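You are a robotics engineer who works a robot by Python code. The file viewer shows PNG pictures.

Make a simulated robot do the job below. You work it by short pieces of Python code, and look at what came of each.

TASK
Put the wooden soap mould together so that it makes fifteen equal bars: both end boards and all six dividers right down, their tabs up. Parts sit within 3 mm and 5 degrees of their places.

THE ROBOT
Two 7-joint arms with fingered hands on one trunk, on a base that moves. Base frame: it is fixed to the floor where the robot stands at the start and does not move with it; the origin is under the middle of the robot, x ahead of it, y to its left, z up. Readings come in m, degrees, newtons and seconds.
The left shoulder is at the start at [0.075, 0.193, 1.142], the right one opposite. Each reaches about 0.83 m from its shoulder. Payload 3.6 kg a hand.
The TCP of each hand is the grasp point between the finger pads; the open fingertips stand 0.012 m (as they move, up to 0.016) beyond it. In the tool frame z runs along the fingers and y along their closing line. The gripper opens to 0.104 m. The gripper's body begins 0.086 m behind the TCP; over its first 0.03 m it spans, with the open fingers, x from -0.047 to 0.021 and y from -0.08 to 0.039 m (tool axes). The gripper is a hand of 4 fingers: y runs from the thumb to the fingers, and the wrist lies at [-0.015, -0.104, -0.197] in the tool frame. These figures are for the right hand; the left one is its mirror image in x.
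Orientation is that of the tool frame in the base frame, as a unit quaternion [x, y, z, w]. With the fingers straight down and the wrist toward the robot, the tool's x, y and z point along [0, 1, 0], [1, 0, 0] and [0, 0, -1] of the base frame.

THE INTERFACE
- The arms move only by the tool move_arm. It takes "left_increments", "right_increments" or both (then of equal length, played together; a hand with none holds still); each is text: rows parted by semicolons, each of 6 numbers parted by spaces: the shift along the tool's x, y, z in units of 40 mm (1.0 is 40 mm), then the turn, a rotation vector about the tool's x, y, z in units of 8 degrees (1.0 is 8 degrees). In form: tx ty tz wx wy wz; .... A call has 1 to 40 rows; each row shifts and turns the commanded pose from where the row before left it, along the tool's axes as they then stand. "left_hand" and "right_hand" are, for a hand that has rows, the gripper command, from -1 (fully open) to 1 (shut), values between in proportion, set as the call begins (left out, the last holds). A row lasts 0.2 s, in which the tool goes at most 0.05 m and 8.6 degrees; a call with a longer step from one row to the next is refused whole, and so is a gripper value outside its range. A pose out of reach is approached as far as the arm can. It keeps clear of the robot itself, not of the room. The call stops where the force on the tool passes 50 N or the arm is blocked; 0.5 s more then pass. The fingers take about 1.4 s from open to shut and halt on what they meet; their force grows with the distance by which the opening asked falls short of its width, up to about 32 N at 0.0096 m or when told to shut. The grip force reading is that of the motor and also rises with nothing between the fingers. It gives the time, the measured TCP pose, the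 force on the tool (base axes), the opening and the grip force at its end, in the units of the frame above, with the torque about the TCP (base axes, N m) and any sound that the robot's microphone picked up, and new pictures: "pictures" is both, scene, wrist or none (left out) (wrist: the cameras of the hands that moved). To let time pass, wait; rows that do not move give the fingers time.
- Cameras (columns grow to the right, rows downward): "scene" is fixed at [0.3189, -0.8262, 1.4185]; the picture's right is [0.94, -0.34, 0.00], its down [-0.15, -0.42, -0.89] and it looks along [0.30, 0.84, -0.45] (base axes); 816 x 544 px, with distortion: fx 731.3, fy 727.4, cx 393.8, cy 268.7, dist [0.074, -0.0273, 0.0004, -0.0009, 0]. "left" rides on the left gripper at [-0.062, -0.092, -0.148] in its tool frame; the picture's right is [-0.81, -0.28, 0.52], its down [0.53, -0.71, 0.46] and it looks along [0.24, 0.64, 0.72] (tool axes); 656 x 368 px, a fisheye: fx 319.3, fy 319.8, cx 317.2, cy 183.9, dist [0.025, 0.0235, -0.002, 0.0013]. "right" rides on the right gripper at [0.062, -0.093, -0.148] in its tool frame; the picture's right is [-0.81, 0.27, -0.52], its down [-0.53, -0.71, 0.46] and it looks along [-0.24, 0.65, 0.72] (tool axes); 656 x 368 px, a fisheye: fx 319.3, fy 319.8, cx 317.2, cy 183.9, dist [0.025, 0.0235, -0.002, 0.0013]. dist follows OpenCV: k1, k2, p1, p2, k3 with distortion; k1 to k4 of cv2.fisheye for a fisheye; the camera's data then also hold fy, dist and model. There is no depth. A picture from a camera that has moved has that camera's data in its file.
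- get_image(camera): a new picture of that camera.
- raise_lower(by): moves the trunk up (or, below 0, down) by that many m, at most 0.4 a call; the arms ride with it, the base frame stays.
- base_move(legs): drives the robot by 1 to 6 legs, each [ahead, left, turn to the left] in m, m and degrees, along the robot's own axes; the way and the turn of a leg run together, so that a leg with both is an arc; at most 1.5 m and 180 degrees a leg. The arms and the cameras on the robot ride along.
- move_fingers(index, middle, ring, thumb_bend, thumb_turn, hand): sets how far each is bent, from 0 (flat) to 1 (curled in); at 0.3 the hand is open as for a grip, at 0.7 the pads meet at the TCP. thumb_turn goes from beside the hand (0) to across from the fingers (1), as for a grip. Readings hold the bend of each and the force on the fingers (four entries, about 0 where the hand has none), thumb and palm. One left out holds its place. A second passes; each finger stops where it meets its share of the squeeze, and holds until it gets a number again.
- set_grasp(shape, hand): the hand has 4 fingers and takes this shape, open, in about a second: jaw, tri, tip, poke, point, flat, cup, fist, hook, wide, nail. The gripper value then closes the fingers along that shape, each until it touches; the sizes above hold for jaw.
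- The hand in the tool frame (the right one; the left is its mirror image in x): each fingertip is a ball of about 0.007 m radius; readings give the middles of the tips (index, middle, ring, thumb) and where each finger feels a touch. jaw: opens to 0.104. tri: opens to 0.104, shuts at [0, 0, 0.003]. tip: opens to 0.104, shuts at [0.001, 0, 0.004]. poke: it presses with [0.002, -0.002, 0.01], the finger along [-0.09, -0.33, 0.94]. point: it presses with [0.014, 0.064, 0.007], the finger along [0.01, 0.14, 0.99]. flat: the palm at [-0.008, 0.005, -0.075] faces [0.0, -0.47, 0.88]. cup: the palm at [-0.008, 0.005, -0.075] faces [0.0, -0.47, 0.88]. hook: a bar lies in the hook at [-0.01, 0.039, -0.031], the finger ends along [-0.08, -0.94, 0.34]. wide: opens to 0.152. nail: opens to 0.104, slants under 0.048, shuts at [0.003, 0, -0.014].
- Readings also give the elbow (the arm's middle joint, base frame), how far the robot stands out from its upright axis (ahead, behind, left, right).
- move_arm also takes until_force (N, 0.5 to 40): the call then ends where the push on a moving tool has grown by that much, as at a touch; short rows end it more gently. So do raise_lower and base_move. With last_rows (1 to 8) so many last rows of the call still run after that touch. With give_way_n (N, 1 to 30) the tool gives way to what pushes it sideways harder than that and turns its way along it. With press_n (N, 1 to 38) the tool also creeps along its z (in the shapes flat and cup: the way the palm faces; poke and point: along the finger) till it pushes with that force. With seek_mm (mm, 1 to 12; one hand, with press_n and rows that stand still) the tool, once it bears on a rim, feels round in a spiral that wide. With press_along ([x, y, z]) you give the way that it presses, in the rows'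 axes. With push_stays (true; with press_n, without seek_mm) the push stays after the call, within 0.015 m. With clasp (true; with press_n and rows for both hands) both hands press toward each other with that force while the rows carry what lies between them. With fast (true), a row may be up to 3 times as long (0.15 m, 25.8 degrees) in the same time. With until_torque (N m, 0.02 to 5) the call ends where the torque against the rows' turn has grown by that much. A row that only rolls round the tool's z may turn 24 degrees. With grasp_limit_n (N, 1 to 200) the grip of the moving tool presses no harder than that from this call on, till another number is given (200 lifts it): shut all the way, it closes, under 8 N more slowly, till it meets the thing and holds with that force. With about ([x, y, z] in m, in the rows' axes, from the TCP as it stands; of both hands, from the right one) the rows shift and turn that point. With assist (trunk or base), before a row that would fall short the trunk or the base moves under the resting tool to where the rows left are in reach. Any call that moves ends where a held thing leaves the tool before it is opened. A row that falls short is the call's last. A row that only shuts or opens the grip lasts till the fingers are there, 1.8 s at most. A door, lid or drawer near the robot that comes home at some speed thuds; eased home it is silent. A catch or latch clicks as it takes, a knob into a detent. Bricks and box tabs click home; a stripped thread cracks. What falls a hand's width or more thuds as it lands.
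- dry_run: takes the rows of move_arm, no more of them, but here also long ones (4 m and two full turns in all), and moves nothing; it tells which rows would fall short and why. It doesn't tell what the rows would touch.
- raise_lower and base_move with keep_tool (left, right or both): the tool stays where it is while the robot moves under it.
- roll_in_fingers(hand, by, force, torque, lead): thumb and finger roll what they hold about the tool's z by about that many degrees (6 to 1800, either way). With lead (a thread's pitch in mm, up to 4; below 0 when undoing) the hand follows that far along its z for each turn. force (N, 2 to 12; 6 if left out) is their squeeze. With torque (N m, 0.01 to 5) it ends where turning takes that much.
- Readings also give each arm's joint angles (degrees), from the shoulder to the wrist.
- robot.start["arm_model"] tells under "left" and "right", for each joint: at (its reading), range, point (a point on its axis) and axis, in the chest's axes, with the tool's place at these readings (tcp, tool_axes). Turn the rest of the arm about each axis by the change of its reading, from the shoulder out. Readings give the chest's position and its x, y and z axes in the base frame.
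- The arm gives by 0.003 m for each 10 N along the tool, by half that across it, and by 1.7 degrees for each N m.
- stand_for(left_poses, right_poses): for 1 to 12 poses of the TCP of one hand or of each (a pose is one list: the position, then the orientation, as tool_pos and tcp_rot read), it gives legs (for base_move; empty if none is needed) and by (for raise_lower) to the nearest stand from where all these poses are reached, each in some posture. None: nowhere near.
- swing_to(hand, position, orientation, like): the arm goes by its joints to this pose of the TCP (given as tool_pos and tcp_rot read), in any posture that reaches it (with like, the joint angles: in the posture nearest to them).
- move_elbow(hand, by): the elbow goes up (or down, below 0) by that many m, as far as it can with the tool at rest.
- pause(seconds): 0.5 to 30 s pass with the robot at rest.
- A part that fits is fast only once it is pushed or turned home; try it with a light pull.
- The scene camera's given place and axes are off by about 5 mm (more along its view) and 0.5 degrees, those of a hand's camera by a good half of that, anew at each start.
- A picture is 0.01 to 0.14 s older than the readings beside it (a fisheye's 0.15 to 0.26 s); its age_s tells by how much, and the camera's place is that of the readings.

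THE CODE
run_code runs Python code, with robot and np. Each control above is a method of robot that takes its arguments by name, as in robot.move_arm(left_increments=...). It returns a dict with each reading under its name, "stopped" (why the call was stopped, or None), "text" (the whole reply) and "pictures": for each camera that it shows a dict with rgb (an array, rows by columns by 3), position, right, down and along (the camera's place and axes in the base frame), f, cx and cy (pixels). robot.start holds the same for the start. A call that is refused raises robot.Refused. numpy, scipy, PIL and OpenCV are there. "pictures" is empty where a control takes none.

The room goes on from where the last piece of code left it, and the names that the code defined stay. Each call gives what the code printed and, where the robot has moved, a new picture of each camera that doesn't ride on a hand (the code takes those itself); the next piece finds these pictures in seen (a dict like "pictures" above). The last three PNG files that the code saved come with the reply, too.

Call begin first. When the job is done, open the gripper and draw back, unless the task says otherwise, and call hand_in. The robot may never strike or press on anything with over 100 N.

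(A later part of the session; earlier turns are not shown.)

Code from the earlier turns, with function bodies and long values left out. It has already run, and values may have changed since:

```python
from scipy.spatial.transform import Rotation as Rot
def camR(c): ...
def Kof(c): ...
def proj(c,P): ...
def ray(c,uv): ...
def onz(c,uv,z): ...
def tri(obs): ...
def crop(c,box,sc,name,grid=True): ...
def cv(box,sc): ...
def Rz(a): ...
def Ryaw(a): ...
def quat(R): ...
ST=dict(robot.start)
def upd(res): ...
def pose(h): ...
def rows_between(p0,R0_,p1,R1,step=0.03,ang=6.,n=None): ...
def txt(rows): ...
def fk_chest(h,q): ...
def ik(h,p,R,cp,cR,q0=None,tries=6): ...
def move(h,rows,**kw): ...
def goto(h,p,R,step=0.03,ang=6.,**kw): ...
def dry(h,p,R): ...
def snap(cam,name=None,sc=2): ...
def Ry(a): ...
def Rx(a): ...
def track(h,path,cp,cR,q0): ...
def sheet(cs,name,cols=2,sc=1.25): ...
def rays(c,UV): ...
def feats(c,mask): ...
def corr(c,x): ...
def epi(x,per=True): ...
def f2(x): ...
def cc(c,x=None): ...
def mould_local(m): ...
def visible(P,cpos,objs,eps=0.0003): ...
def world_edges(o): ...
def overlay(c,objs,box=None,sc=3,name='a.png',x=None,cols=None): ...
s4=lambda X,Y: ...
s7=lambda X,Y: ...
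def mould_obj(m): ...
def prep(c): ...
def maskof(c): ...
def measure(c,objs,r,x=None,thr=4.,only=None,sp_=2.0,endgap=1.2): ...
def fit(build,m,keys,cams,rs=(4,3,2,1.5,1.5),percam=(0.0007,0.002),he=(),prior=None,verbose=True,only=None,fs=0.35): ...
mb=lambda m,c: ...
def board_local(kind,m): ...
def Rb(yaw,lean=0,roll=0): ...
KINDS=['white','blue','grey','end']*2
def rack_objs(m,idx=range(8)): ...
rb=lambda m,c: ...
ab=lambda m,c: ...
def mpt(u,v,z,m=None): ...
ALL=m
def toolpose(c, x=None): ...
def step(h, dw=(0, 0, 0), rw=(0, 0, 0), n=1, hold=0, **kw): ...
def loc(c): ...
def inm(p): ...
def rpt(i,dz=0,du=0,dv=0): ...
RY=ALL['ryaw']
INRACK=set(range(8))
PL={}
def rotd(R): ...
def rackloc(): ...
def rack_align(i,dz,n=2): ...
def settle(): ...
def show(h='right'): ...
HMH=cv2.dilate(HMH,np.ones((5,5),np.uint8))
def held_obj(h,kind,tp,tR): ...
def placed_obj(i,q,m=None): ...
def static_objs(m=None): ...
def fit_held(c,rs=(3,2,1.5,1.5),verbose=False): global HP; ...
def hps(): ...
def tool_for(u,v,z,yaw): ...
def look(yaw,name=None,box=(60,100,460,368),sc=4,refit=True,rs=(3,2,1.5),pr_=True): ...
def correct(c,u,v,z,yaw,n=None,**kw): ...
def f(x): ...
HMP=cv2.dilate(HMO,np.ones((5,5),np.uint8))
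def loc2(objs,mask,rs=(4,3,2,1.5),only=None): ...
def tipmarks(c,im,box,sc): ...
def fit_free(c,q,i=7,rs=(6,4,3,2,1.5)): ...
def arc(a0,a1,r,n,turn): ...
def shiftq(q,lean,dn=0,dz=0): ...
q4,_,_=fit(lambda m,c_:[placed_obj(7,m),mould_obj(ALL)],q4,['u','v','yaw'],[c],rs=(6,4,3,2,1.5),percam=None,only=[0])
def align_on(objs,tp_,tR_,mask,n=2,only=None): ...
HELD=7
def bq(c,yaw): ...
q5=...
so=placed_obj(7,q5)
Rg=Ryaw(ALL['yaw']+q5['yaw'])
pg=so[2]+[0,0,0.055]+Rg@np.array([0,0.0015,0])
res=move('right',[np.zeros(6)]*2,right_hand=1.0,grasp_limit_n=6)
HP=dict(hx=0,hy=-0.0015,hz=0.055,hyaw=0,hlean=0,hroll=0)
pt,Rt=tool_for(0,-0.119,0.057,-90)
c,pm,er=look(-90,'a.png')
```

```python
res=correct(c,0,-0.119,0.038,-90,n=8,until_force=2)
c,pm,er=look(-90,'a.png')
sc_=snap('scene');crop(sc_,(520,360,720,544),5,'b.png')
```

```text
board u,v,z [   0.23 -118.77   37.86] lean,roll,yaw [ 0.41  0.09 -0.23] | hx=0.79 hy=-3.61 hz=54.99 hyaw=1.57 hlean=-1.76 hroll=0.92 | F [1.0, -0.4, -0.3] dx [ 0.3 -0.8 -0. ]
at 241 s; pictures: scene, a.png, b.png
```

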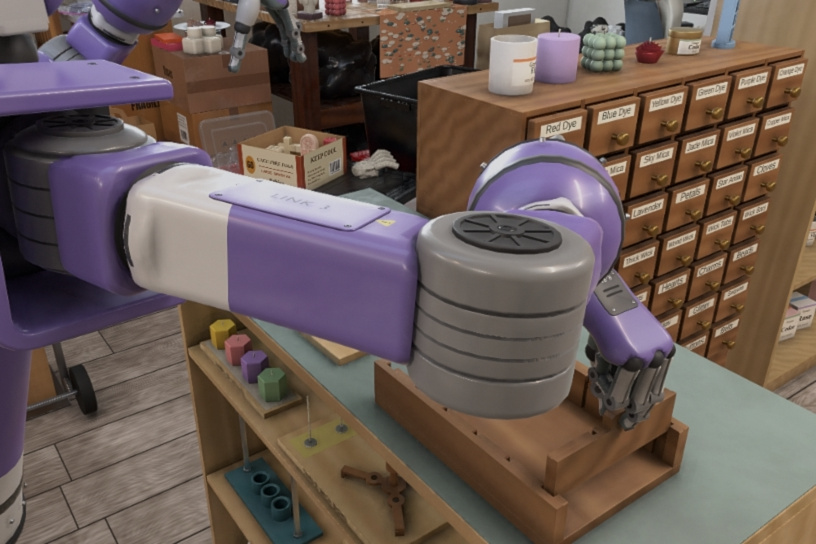

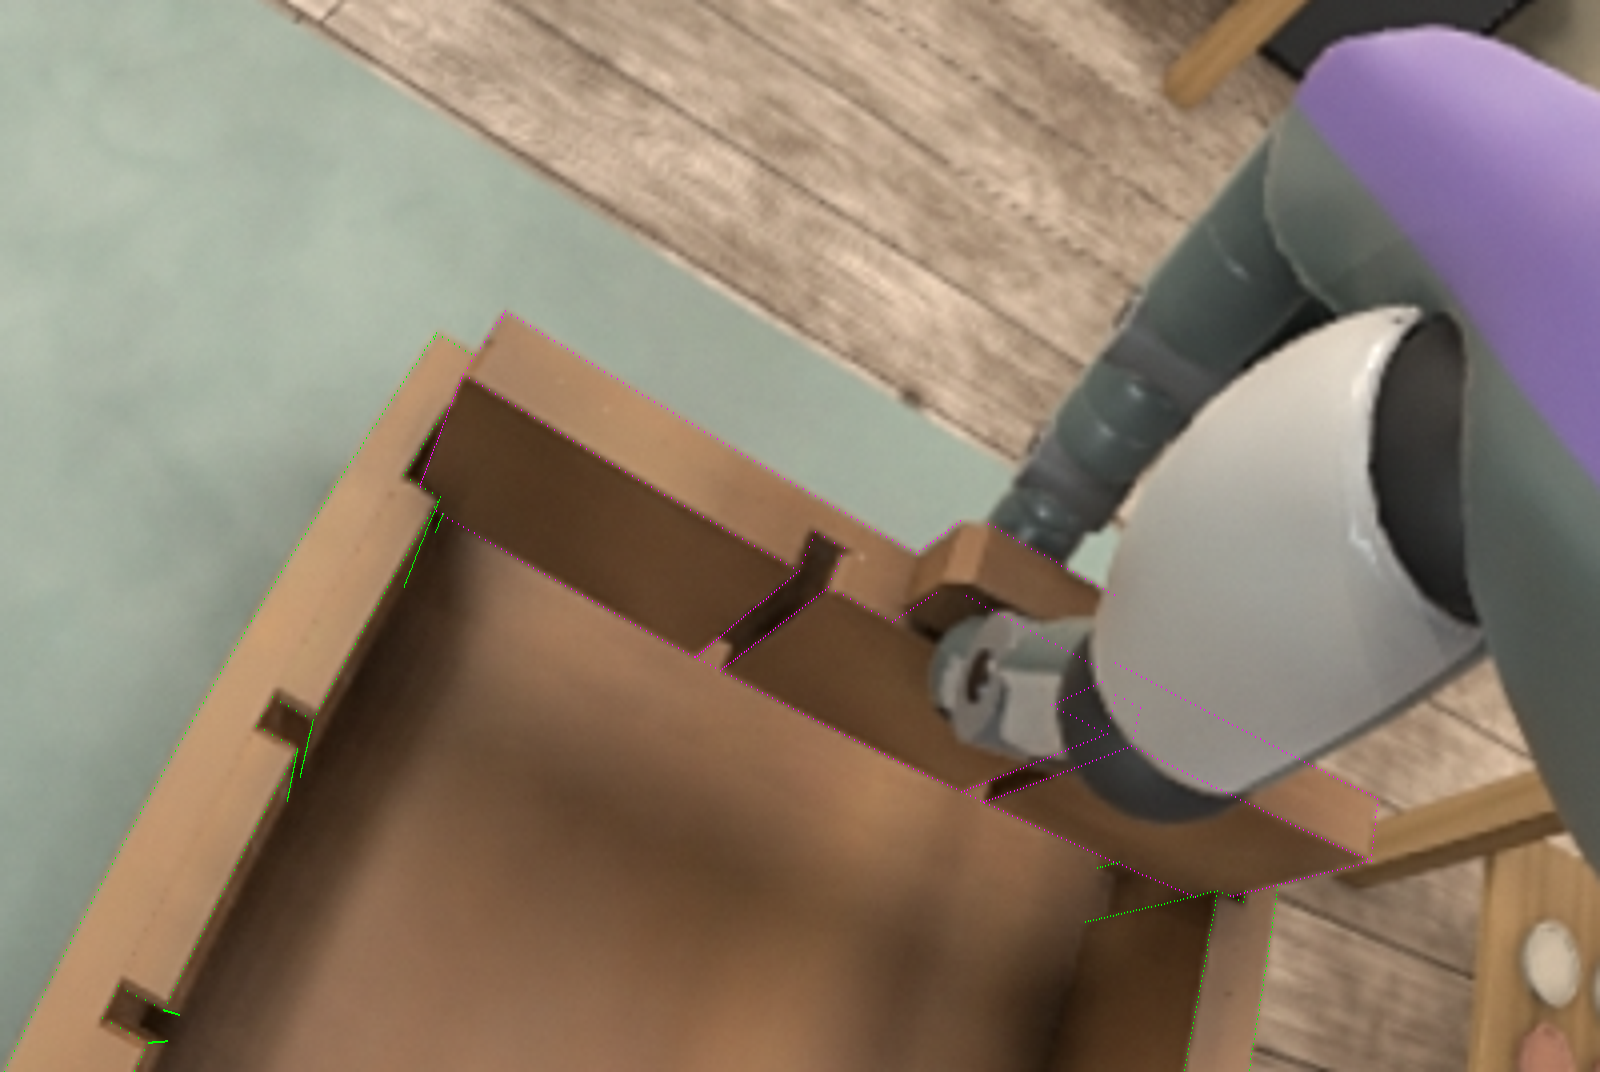

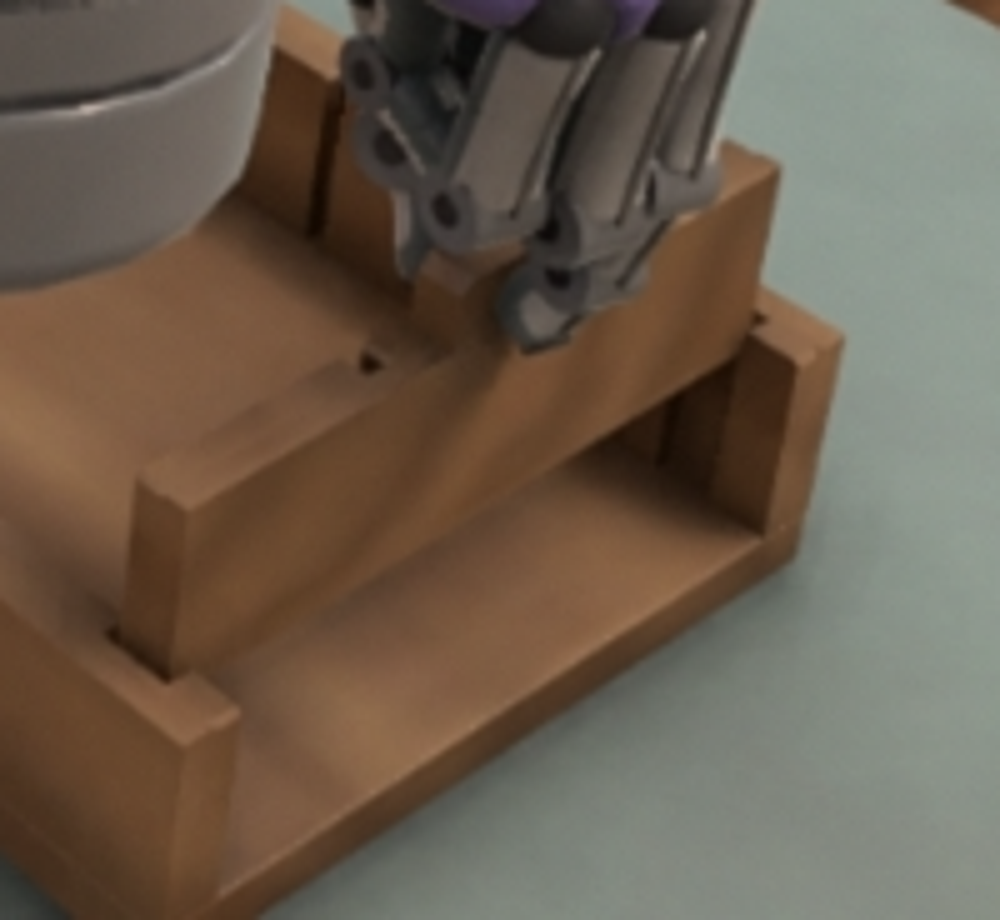

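```python
def mstep(du,dv,dz,n=None,**kw):
    d=Rz(ALL['yaw'])@np.array([du,dv,dz])/1000
    return step('right',d,n=n or max(1,int(np.ceil(np.linalg.norm(d)/0.003))),**kw)
res=mstep(-pm[0],0,4-pm[2],until_force=2.5)
c,pm,er=look(-90)
res=mstep(-pm[0],0,2-pm[2]);c,pm,er=look(-90)
res=mstep(0,0,-pm[2]-1.5,n=7,until_force=1.8)
c,pm,er=look(-90);show()
```

```text
board u,v,z [  -0.39 -118.84    4.43] lean,roll,yaw [ 0.57 -0.8  -0.26] | hx=0.24 hy=-3.63 hz=54.92 hyaw=1.50 hlean=-1.62 hroll=-0.09 | F [0.6, -0.9, -0.5] dx [-0.4 -0.4 -0.3]
board u,v,z [  -0.23 -118.99    1.59] lean,roll,yaw [ 0.7  -0.55 -0.46] | hx=0.39 hy=-3.54 hz=54.96 hyaw=1.31 hlean=-1.39 hroll=0.20 | F [0.5, 0.3, -0.9] dx [ 0.5 -0.3  0.6]
STOPPED: stopped in row 7 (right hand): the force on the tool changed by as much as was asked; the commanded pose now lies on the row's line, as far along as the tool got
board u,v,z [  -0.19 -119.09    0.34] lean,roll,yaw [ 0.62 -0.36 -0.39] | hx=0.34 hy=-3.51 hz=55.07 hyaw=1.39 hlean=-1.51 hroll=0.33 | F [0.0, -0.3, 1.0] dx [ 0.3 -0.1 -0.4]
pos [0.6931, -0.3922, 0.9487] F [0.0, -0.3, 1.0] M [0.01, 0.01, -0.01] w 0.0091 gf 5.9 ff [5.2, 0.0, 0.0, 0.0, 5.0, 0.0] tips [[0.0013, 0.0097, 0.0038], [-0.0085, -0.0022, -0.059], [-0.0243, -0.0039, -0.0669], [-0.0002, -0.0102, 0.0016]]
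at 249 s; pictures: scene
```

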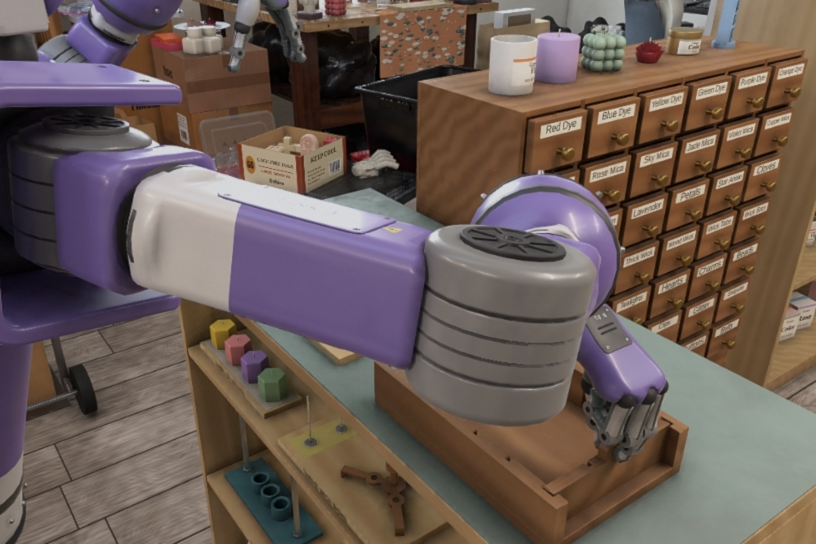

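```python
def release(c,yaw,g=0.6):
    global HELD
    q=bq(c,yaw);i=HELD
    move('right',[np.zeros(6)]*2,right_hand=g);HELD=None
    PL[i]=dict(q,z=0,roll=0,lean=0)
    step('right',(0,0,0.015),n=5,until_force=3);step('right',(0,0,0.03),n=3)
def survey(cs_,keys=('u',),ids=None,verbose=True):
    ids=list(PL) if ids is None else ids
    m={'%s_%d'%(k,i):PL[i][k] for i in PL for k in PL[i]}
    def b_(m,c_): return [mould_obj(ALL)]+[placed_obj(i,{k:m['%s_%d'%(k,i)] for k in PL[i]}) for i in PL]
    ks=['%s_%d'%(k,i) for i in ids for k in keys]
    m,DX,_=fit(b_,m,ks,cs_,rs=(3,2,1.5,1.5),percam=(0.002,0.003),verbose=verbose,prior={k:2 for k in ks})
    for c,dx in zip(cs_,DX): c['dx']=dx
    return {i:{k:m['%s_%d'%(k,i)] for k in PL[i]} for i in PL}
release(c,-90)
goto('right',mpt(0.0,-0.13,0.11),Ryaw(0));c,_=loc2(static_objs(),HMP,only=[0])
PL.update(survey([c],('u','v','z','yaw','lean','roll')))
overlay(c,static_objs(),(0,30,400,368),4,'a.png')
goto('right',rpt(3,0.12,0,-0.1),Ryaw(RY),right_hand=0.62)
goto('right',rpt(3,0.08,0.001),Ryaw(RY))
def robjs(): return rack_objs(ALL,sorted(INRACK))
c=align_on(robjs(),rpt(3,0.075,0.0005),Ryaw(RY),HMP,3);show()
overlay(c,robjs(),(40,130,440,368),4,'b.png');
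```

```text
u_7=-0.27(0.41), v_7=-119.02(0.30), z_7=-0.08(0.73), yaw_7=-89.86(0.16), lean_7=0.20(0.24), roll_7=0.40(0.41)
n [831] med [0.13]
err [ 1.  -0.6 -4.2] [-0.32 -0.06 -0.41]
err [-0.   0.2 -0.2] [ 0.17 -0.2   0.08]
pos [0.587, 0.101, 0.9669] F [-0.1, 0.1, -0.2] M [-0.01, 0.04, 0.0] w 0.0213 gf 0.2 ff [0.0, 0.0, 0.0, 0.1, 0.0, 0.1] tips [[-0.0001, 0.0168, 0.0039], [-0.0087, -0.0041, -0.048], [-0.0253, -0.0071, -0.0549], [0.0, -0.0177, 0.0024]]
at 263 s; pictures: scene, a.png, b.png
```

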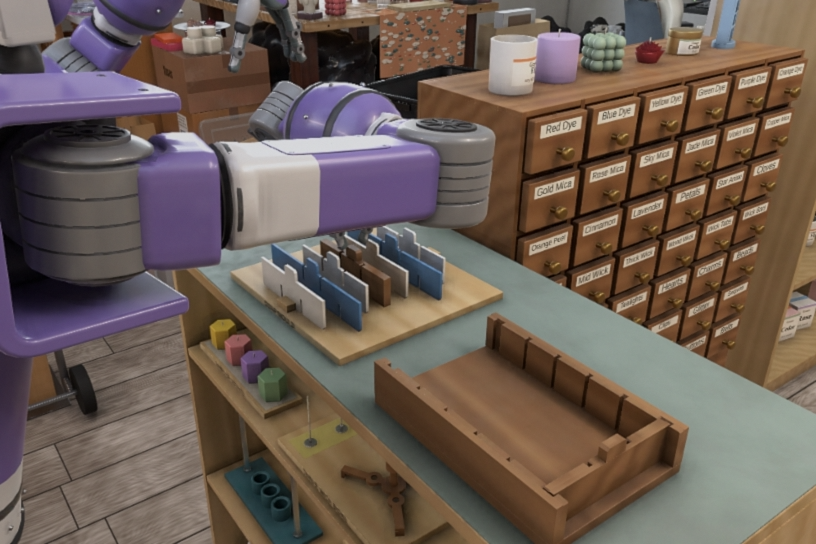

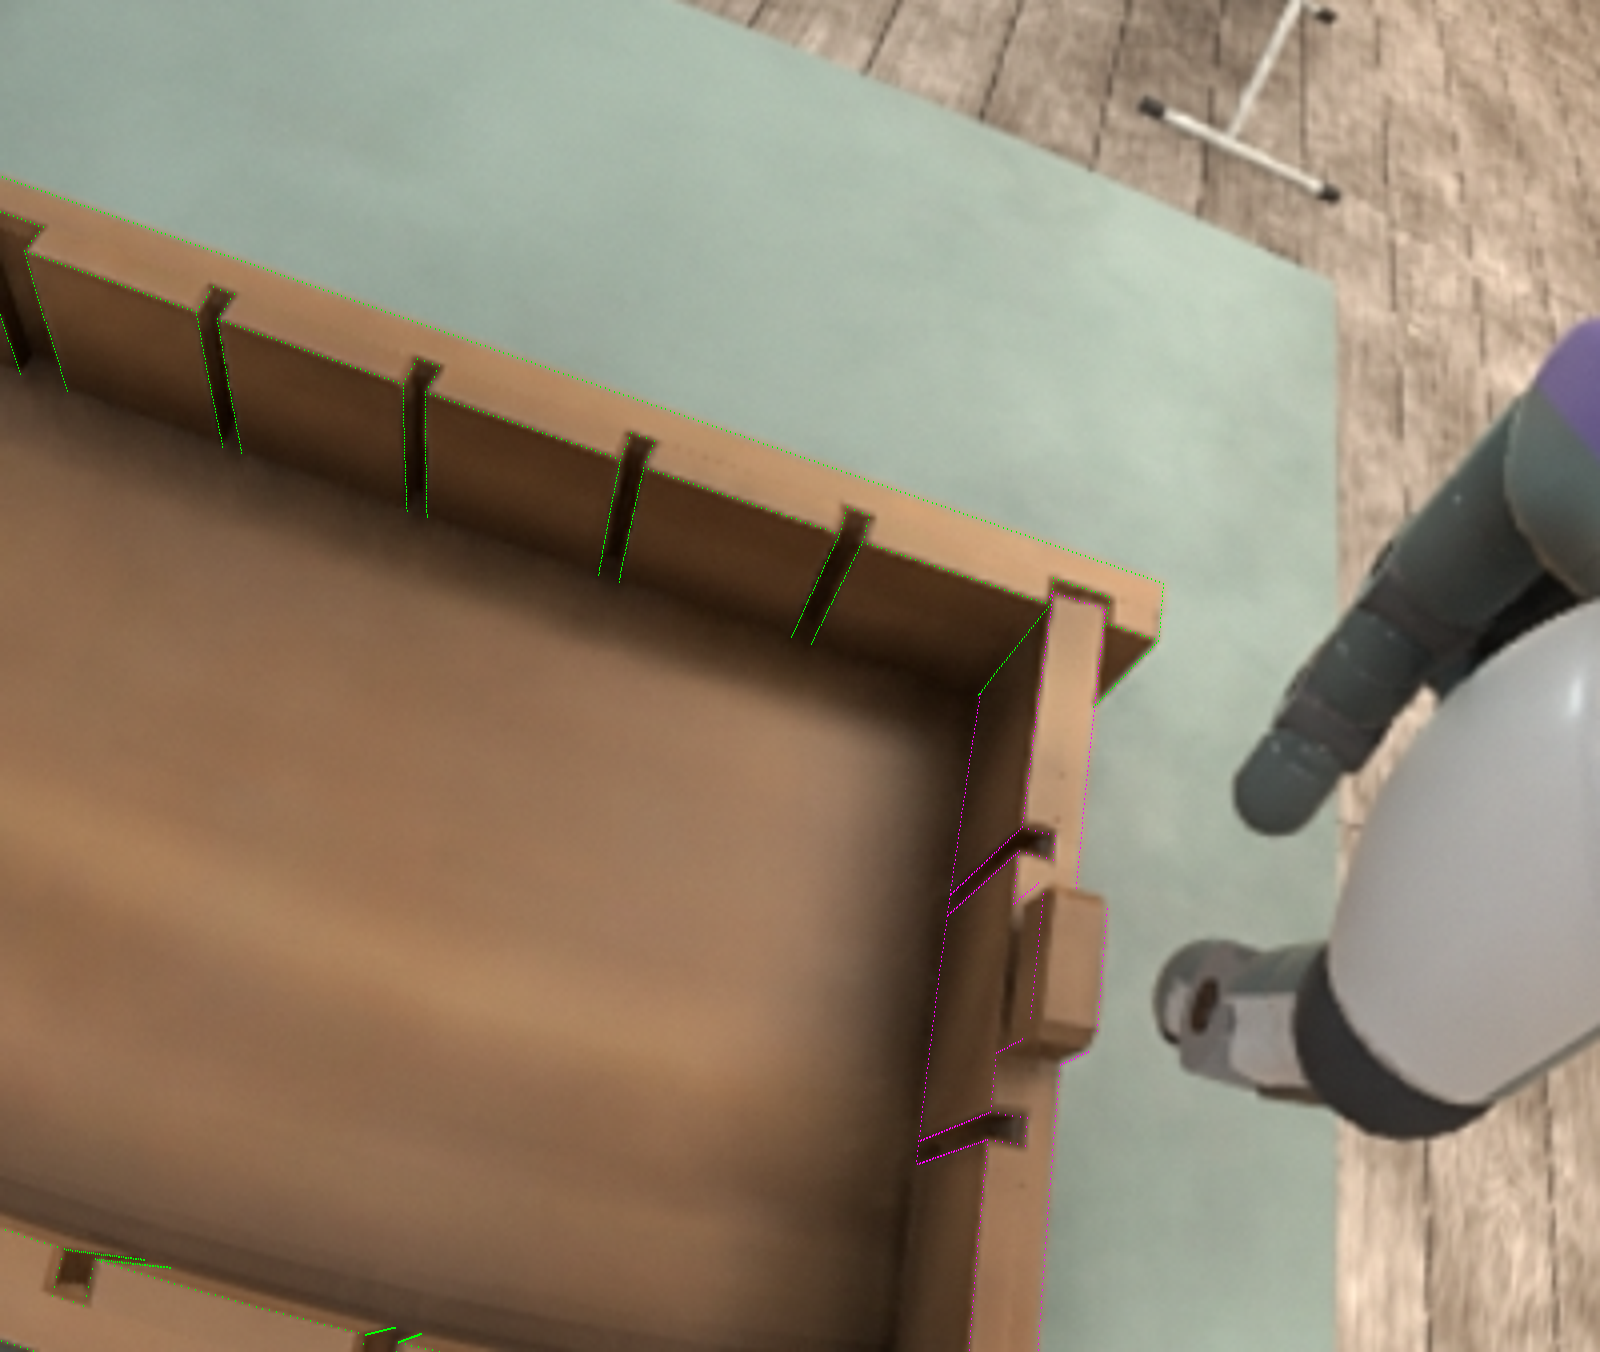

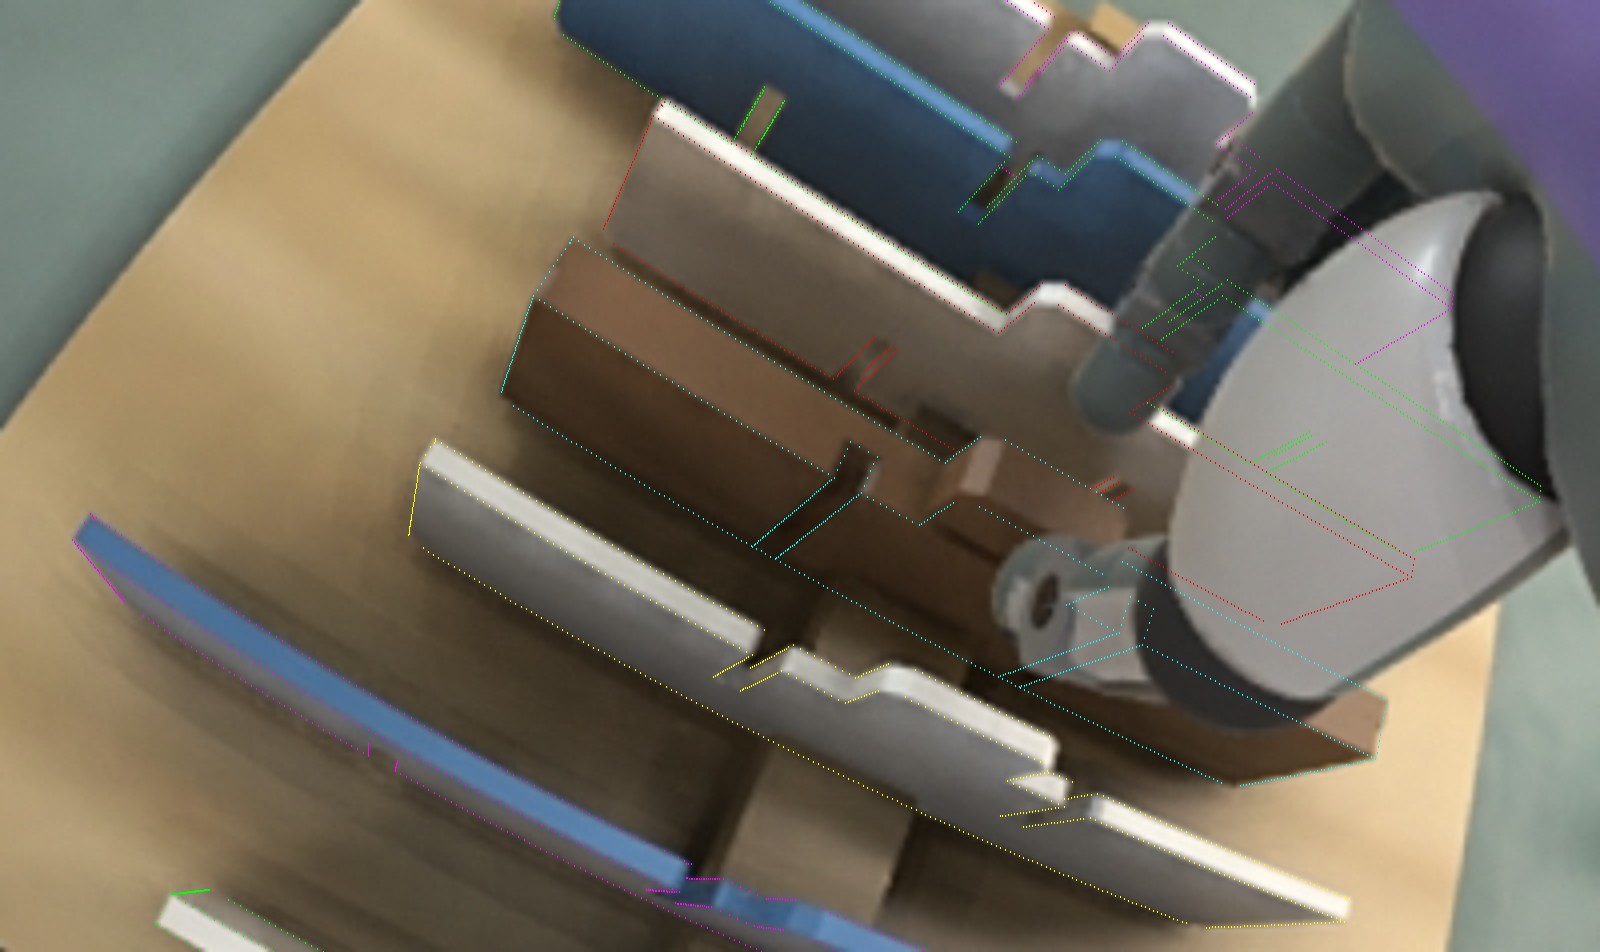

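```python
def grab(i,force=6):
    global HELD,HP
    res=step('right',(0,0,-0.019),n=8,until_force=2.5)
    c,(p,R)=loc2(robjs(),HMP);rel=Rz(RY).T@(p-rpt(i))*1000;print('tcp rel',np.round(rel,1));show()
    if res['stopped'] or abs(rel[2]-56)>1.5: return False
    res=move('right',[np.zeros(6)]*2,right_hand=1.0,grasp_limit_n=force);settle();print(res.get('right_touch'));show()
    HELD=i;INRACK.discard(i);HP=dict(hx=0,hy=-0.001,hz=rel[2]/1000,hyaw=0,hlean=0,hroll=0)
    return True
def held_look(name=None,rs=(5,4,3,2,1.5,1.5)):
    settle();c=snap('right');c['mask']=HMH;o=fit_held(c,rs=rs);print(ST['clock'],hps(),ST['right_finger forces'],ST.get('right_touch'))
    if name: overlay(c,[o],(80,100,480,368),4,name)
if grab(3):
    res=step('right',(0,0,0.006),n=3,until_force=3);held_look();settle();settle();held_look()
    res=step('right',(0,0,0.014),n=5,until_force=3);held_look('a.png')
```

```text
tcp rel [ 0.  -0.9 55.6]
pos [0.5877, 0.0991, 0.9476] F [0.3, -0.1, 0.4] M [0.03, -0.01, 0.02] w 0.0213 gf 0.2 ff [0.0, 0.0, 0.0, 0.1, 0.0, 0.1] tips [[-0.0001, 0.0168, 0.0039], [-0.0087, -0.0041, -0.048], [-0.0253, -0.0071, -0.0549], [0.0, -0.0177, 0.0024]]
[[0.0011, 0.0054, 0.0044], None, None, [0.0, -0.0048, 0.003]]
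pos [0.5877, 0.0991, 0.9477] F [0.8, 0.0, -1.0] M [0.01, 0.02, -0.01] w 0.0048 gf 6.6 ff [5.9, 0.0, 0.0, 0.0, 5.7, 0.1] tips [[0.001, 0.0094, 0.0041], [-0.0092, -0.0028, -0.0579], [-0.025, -0.0045, -0.0654], [0.0, -0.0109, 0.0027]]
269.3 hx=0.67 hy=0.85 hz=56.08 hyaw=0.53 hlean=2.82 hroll=-0.54 [5.6, 0.0, 0.1, 0.0, 5.5, 0.0] [[0.001, 0.0049, 0.0039], None, None, [0.0005, -0.005, 0.0029]]
271.1 hx=0.77 hy=0.76 hz=56.03 hyaw=0.55 hlean=2.73 hroll=-0.41 [5.5, 0.1, 0.1, 0.1, 5.5, 0.1] [[0.0002, 0.0046, 0.0043], None, None, [-0.0008, -0.0053, 0.0022]]
273.1 hx=0.94 hy=0.10 hz=55.87 hyaw=0.89 hlean=2.13 hroll=-0.20 [5.5, 0.0, 0.0, 0.0, 5.5, 0.0] [[0.0011, 0.0057, 0.0045], None, None, [0.0007, -0.005, 0.0026]]
at 273 s; pictures: scene, a.png
```

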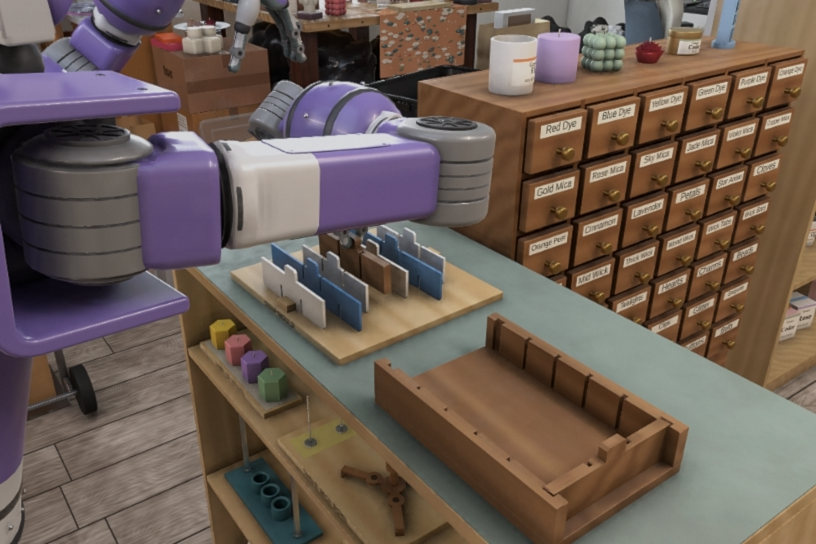

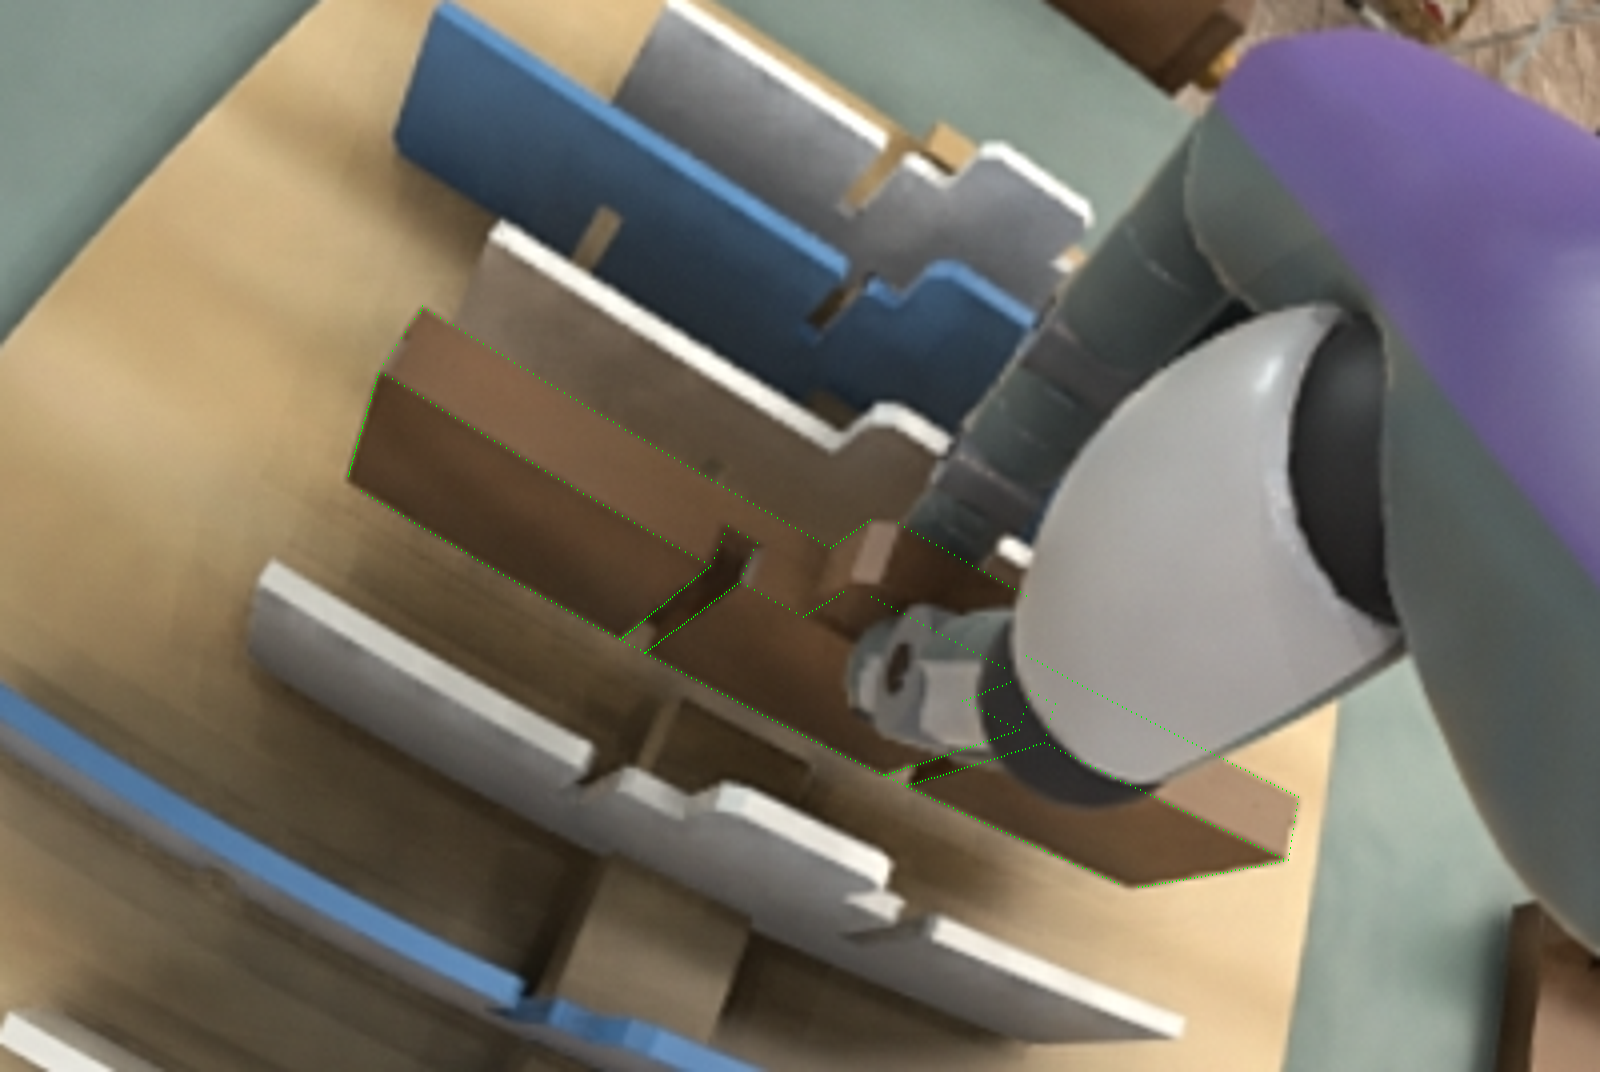

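```python
def carry(u,v,yaw):
    p,R=pose('right');step('right',(0,0,ALL['z']+0.135-p[2]),n=8);held_look()
    pt,Rt=tool_for(u,v,0.079,yaw);d=dry('right',pt,Rt)
    if 'every row' not in d: print(d);return None
    goto('right',pt,Rt,step=0.015,ang=4);print(ST['right_joint angles'])
    c,pm,er=look(yaw,rs=(5,3,2,1.5))
    correct(c,u,v,0.055,yaw,until_force=2)
    return look(yaw)
def fine(u,v,z,yaw,name='a.png',n=3,st=None):
    c,pm,er=st or look(yaw)
    for k in range(n):
        if np.abs(pm-np.array([u,v,z])*1000).max()<0.35 and abs(er[2])<0.2 and abs(er[1])<0.4 and abs(er[0])<0.6: break
        correct(c,u,v,z,yaw,until_force=2);c,pm,er=look(yaw)
    if name: overlay(c,static_objs()+[held_obj(HP,KINDS[HELD],*toolpose(c))],(60,100,460,368),4,name)
    return c,pm,er
st=carry(0,0.119,90)
c,pm,er=fine(0,0.119,0.049,90,st=st)
```

```text
275.8 hx=0.91 hy=-0.10 hz=55.62 hyaw=0.96 hlean=2.03 hroll=-0.21 [5.8, 0.0, 0.0, 0.0, 5.9, 0.0] [[0.0005, 0.0047, 0.0041], None, None, [-0.0004, -0.0049, 0.0036]]
[105.0, 72.3, -75.5, 111.6, 113.0, -70.1, -44.2]
board u,v,z [  1.06 117.24  78.09] lean,roll,yaw [-2.26  0.07  0.76] | hx=1.01 hy=-1.52 hz=56.46 hyaw=1.67 hlean=-0.09 hroll=0.15 | F [-0.1, 0.4, 0.4] dx [ 0.  -0.9  0.6]
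board u,v,z [ -0.33 117.28  55.26] lean,roll,yaw [-2.64 -0.43 -0.98] | hx=0.29 hy=-3.67 hz=56.40 hyaw=0.97 hlean=-2.84 hroll=-0.53 | F [0.5, -0.6, -1.0] dx [0.5 0.3 0.4]
board u,v,z [  0.32 118.79  49.  ] lean,roll,yaw [-0.39 -0.12  2.33] | hx=0.75 hy=-4.35 hz=56.41 hyaw=3.10 hlean=-3.44 hroll=-0.27 | F [0.1, -0.3, -0.2] dx [ 0.8 -0.8 -0.6]
board u,v,z [ -0.6  118.37  48.71] lean,roll,yaw [-0.08  0.34  0.13] | hx=0.78 hy=-4.42 hz=56.39 hyaw=3.19 hlean=-3.47 hroll=-0.17 | F [0.2, 0.4, -0.1] dx [-0.5 -0.9 -0.8]
board u,v,z [ -0.39 117.66  49.41] lean,roll,yaw [-0.75  0.11 -1.21] | hx=1.20 hy=-4.66 hz=56.35 hyaw=1.85 hlean=-3.78 hroll=-0.03 | F [-0.2, 0.2, -0.7] dx [ 0.2 -1.1 -0.2]
at 287 s; pictures: scene, a.png
```

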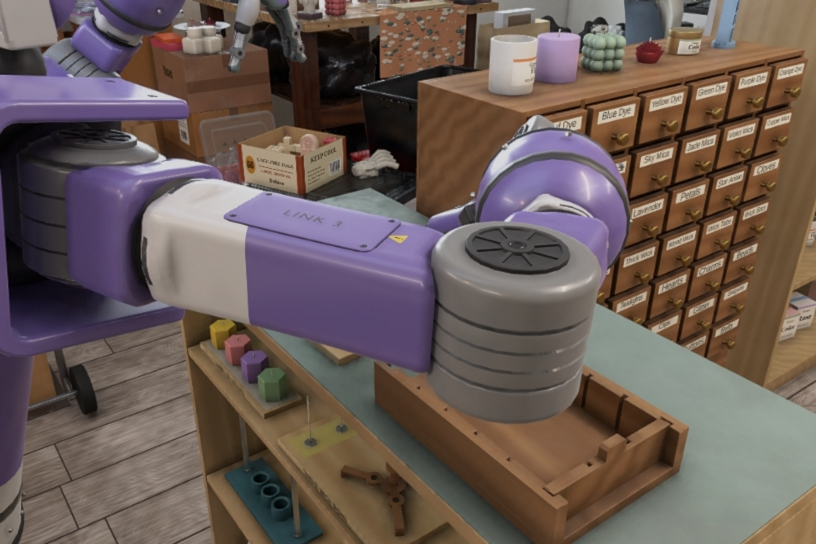

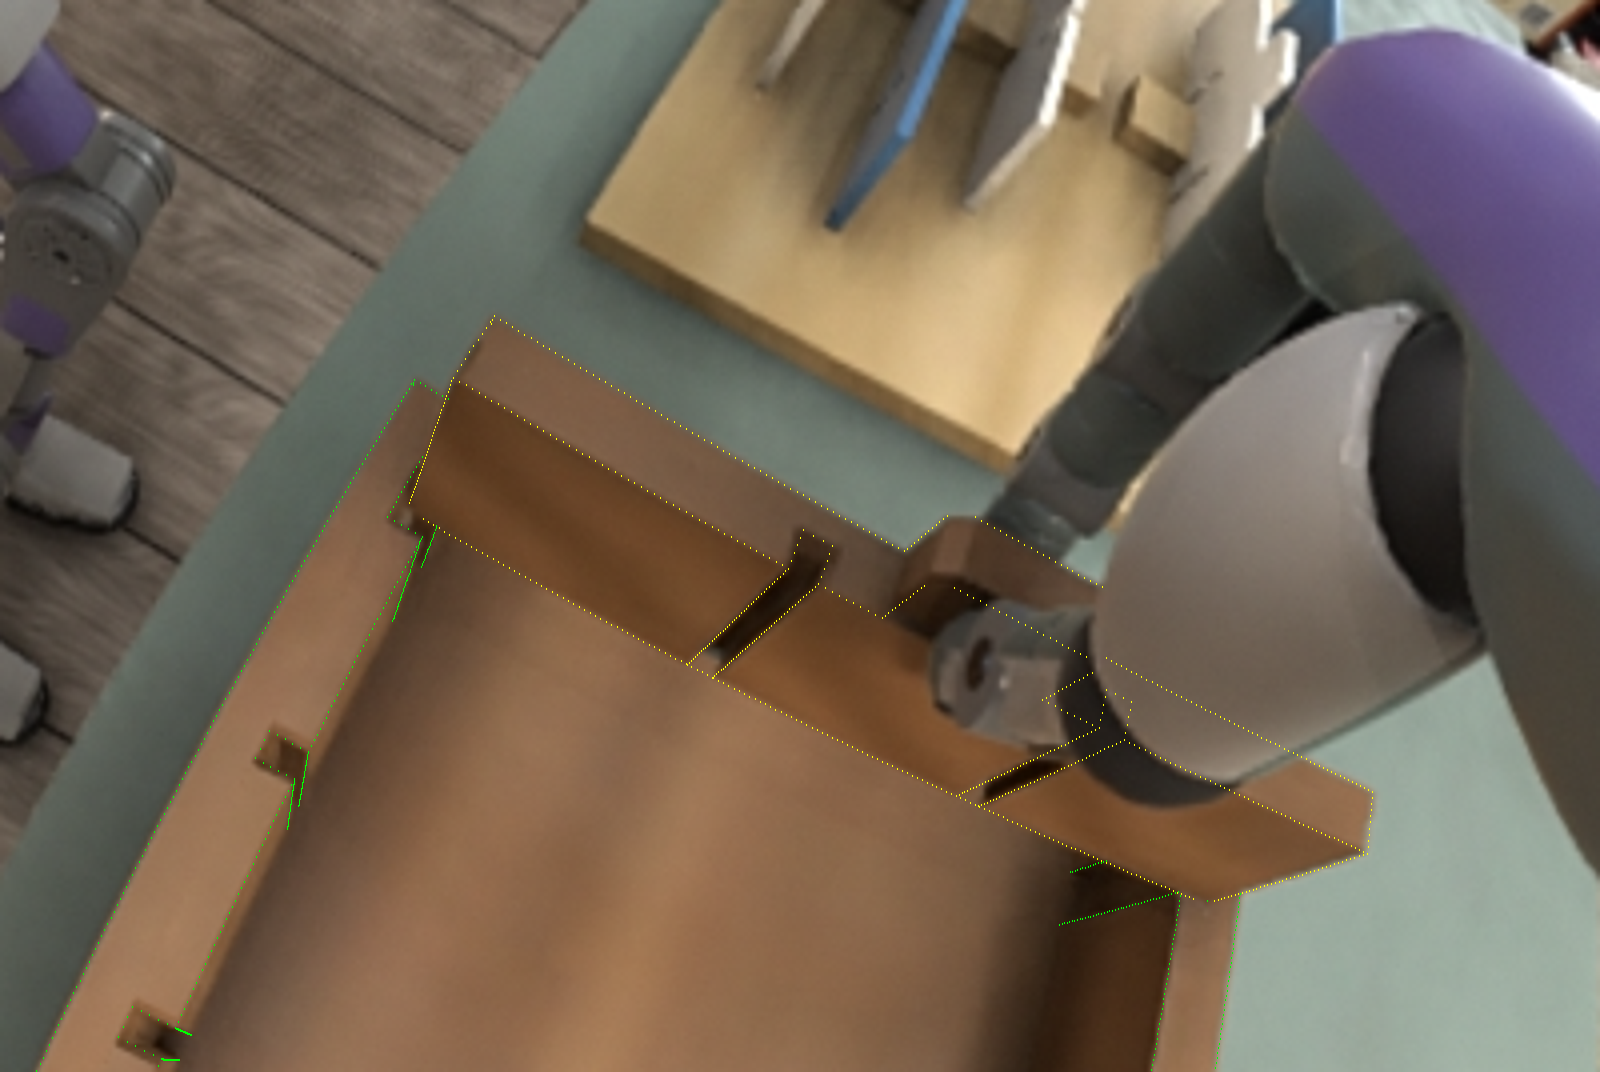

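```python
def enderr(pm,er,u,v,yaw,half):
    d=pm[:2]-np.array([u,v])*1000;nrm=np.array([np.cos(np.radians(yaw)),np.sin(np.radians(yaw))])
    return abs(d@nrm)+abs(np.radians(er[2]))*half, abs(d@np.array([nrm[1],-nrm[0]]))
def enter(u,v,yaw,zh=0.048,zi=0.038,half=82,tol=0.7,tola=1.2,tries=7,st=None):
    c,pm,er=st or look(yaw)
    for k in range(tries):
        e,ea=enderr(pm,er,u,v,yaw,half)
        if e<tol and ea<tola and abs(er[1])<0.8 and abs(er[0])<1.5 and pm[2]<zh*1000+2:
            res=correct(c,u,v,zi,yaw,n=6,until_force=2)
            return look(yaw)
        correct(c,u,v,zh,yaw,until_force=2);c,pm,er=look(yaw)
    print('not entered');return c,pm,er
def ov(c,name='a.png',box=(60,100,460,368),sc=4): overlay(c,static_objs()+([held_obj(HP,KINDS[HELD],*toolpose(c))] if HELD is not None else []),box,sc,name)
c,pm,er=enter(0,0.119,90);ov(c)
```

```text
board u,v,z [ -0.41 117.63  49.51] lean,roll,yaw [-0.74  0.06 -1.17] | hx=1.16 hy=-4.70 hz=56.28 hyaw=1.88 hlean=-3.77 hroll=-0.08 | F [0.0, 0.2, -0.7] dx [ 0.2 -1.2 -0.3]
board u,v,z [ -0.05 119.44  47.73] lean,roll,yaw [ 0.19  0.1  -0.19] | hx=1.25 hy=-4.77 hz=56.23 hyaw=1.85 hlean=-3.83 hroll=0.03 | F [0.0, 0.5, -1.0] dx [-0.7 -0.9 -0.1]
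board u,v,z [  0.06 119.35  47.87] lean,roll,yaw [ 0.26  0.02 -0.28] | hx=1.22 hy=-4.79 hz=56.15 hyaw=1.77 hlean=-3.75 hroll=-0.05 | F [-0.1, -1.2, -0.9] dx [-0.7 -0.9 -0.1]
board u,v,z [ -0.56 120.    49.02] lean,roll,yaw [ 0.87 -0.04 -2.68] | hx=1.67 hy=-4.23 hz=55.82 hyaw=-1.13 hlean=-2.80 hroll=0.08 | F [-1.0, -0.4, -0.9] dx [-0.5 -0.   0.2]
board u,v,z [  0.74 119.17  47.56] lean,roll,yaw [ 0.77 -0.03  1.83] | hx=1.18 hy=-3.90 hz=55.67 hyaw=0.62 hlean=-1.86 hroll=0.05 | F [0.2, 0.0, -0.9] dx [0.2 0.1 1. ]
board u,v,z [ -0.04 118.65  48.28] lean,roll,yaw [-0.01 -0.03 -0.03] | hx=1.09 hy=-3.84 hz=55.72 hyaw=0.67 hlean=-1.83 hroll=-0.03 | F [-0.1, -0.4, -1.4] dx [ 0.2 -1.  -1.8]
board u,v,z [ -0.08 118.71  37.99] lean,roll,yaw [ 0.1   0.26 -0.19] | hx=1.35 hy=-3.76 hz=55.64 hyaw=0.53 hlean=-1.69 hroll=0.21 | F [0.7, 1.1, -1.2] dx [-0.3 -0.8  0.2]
at 296 s; pictures: scene, a.png
```

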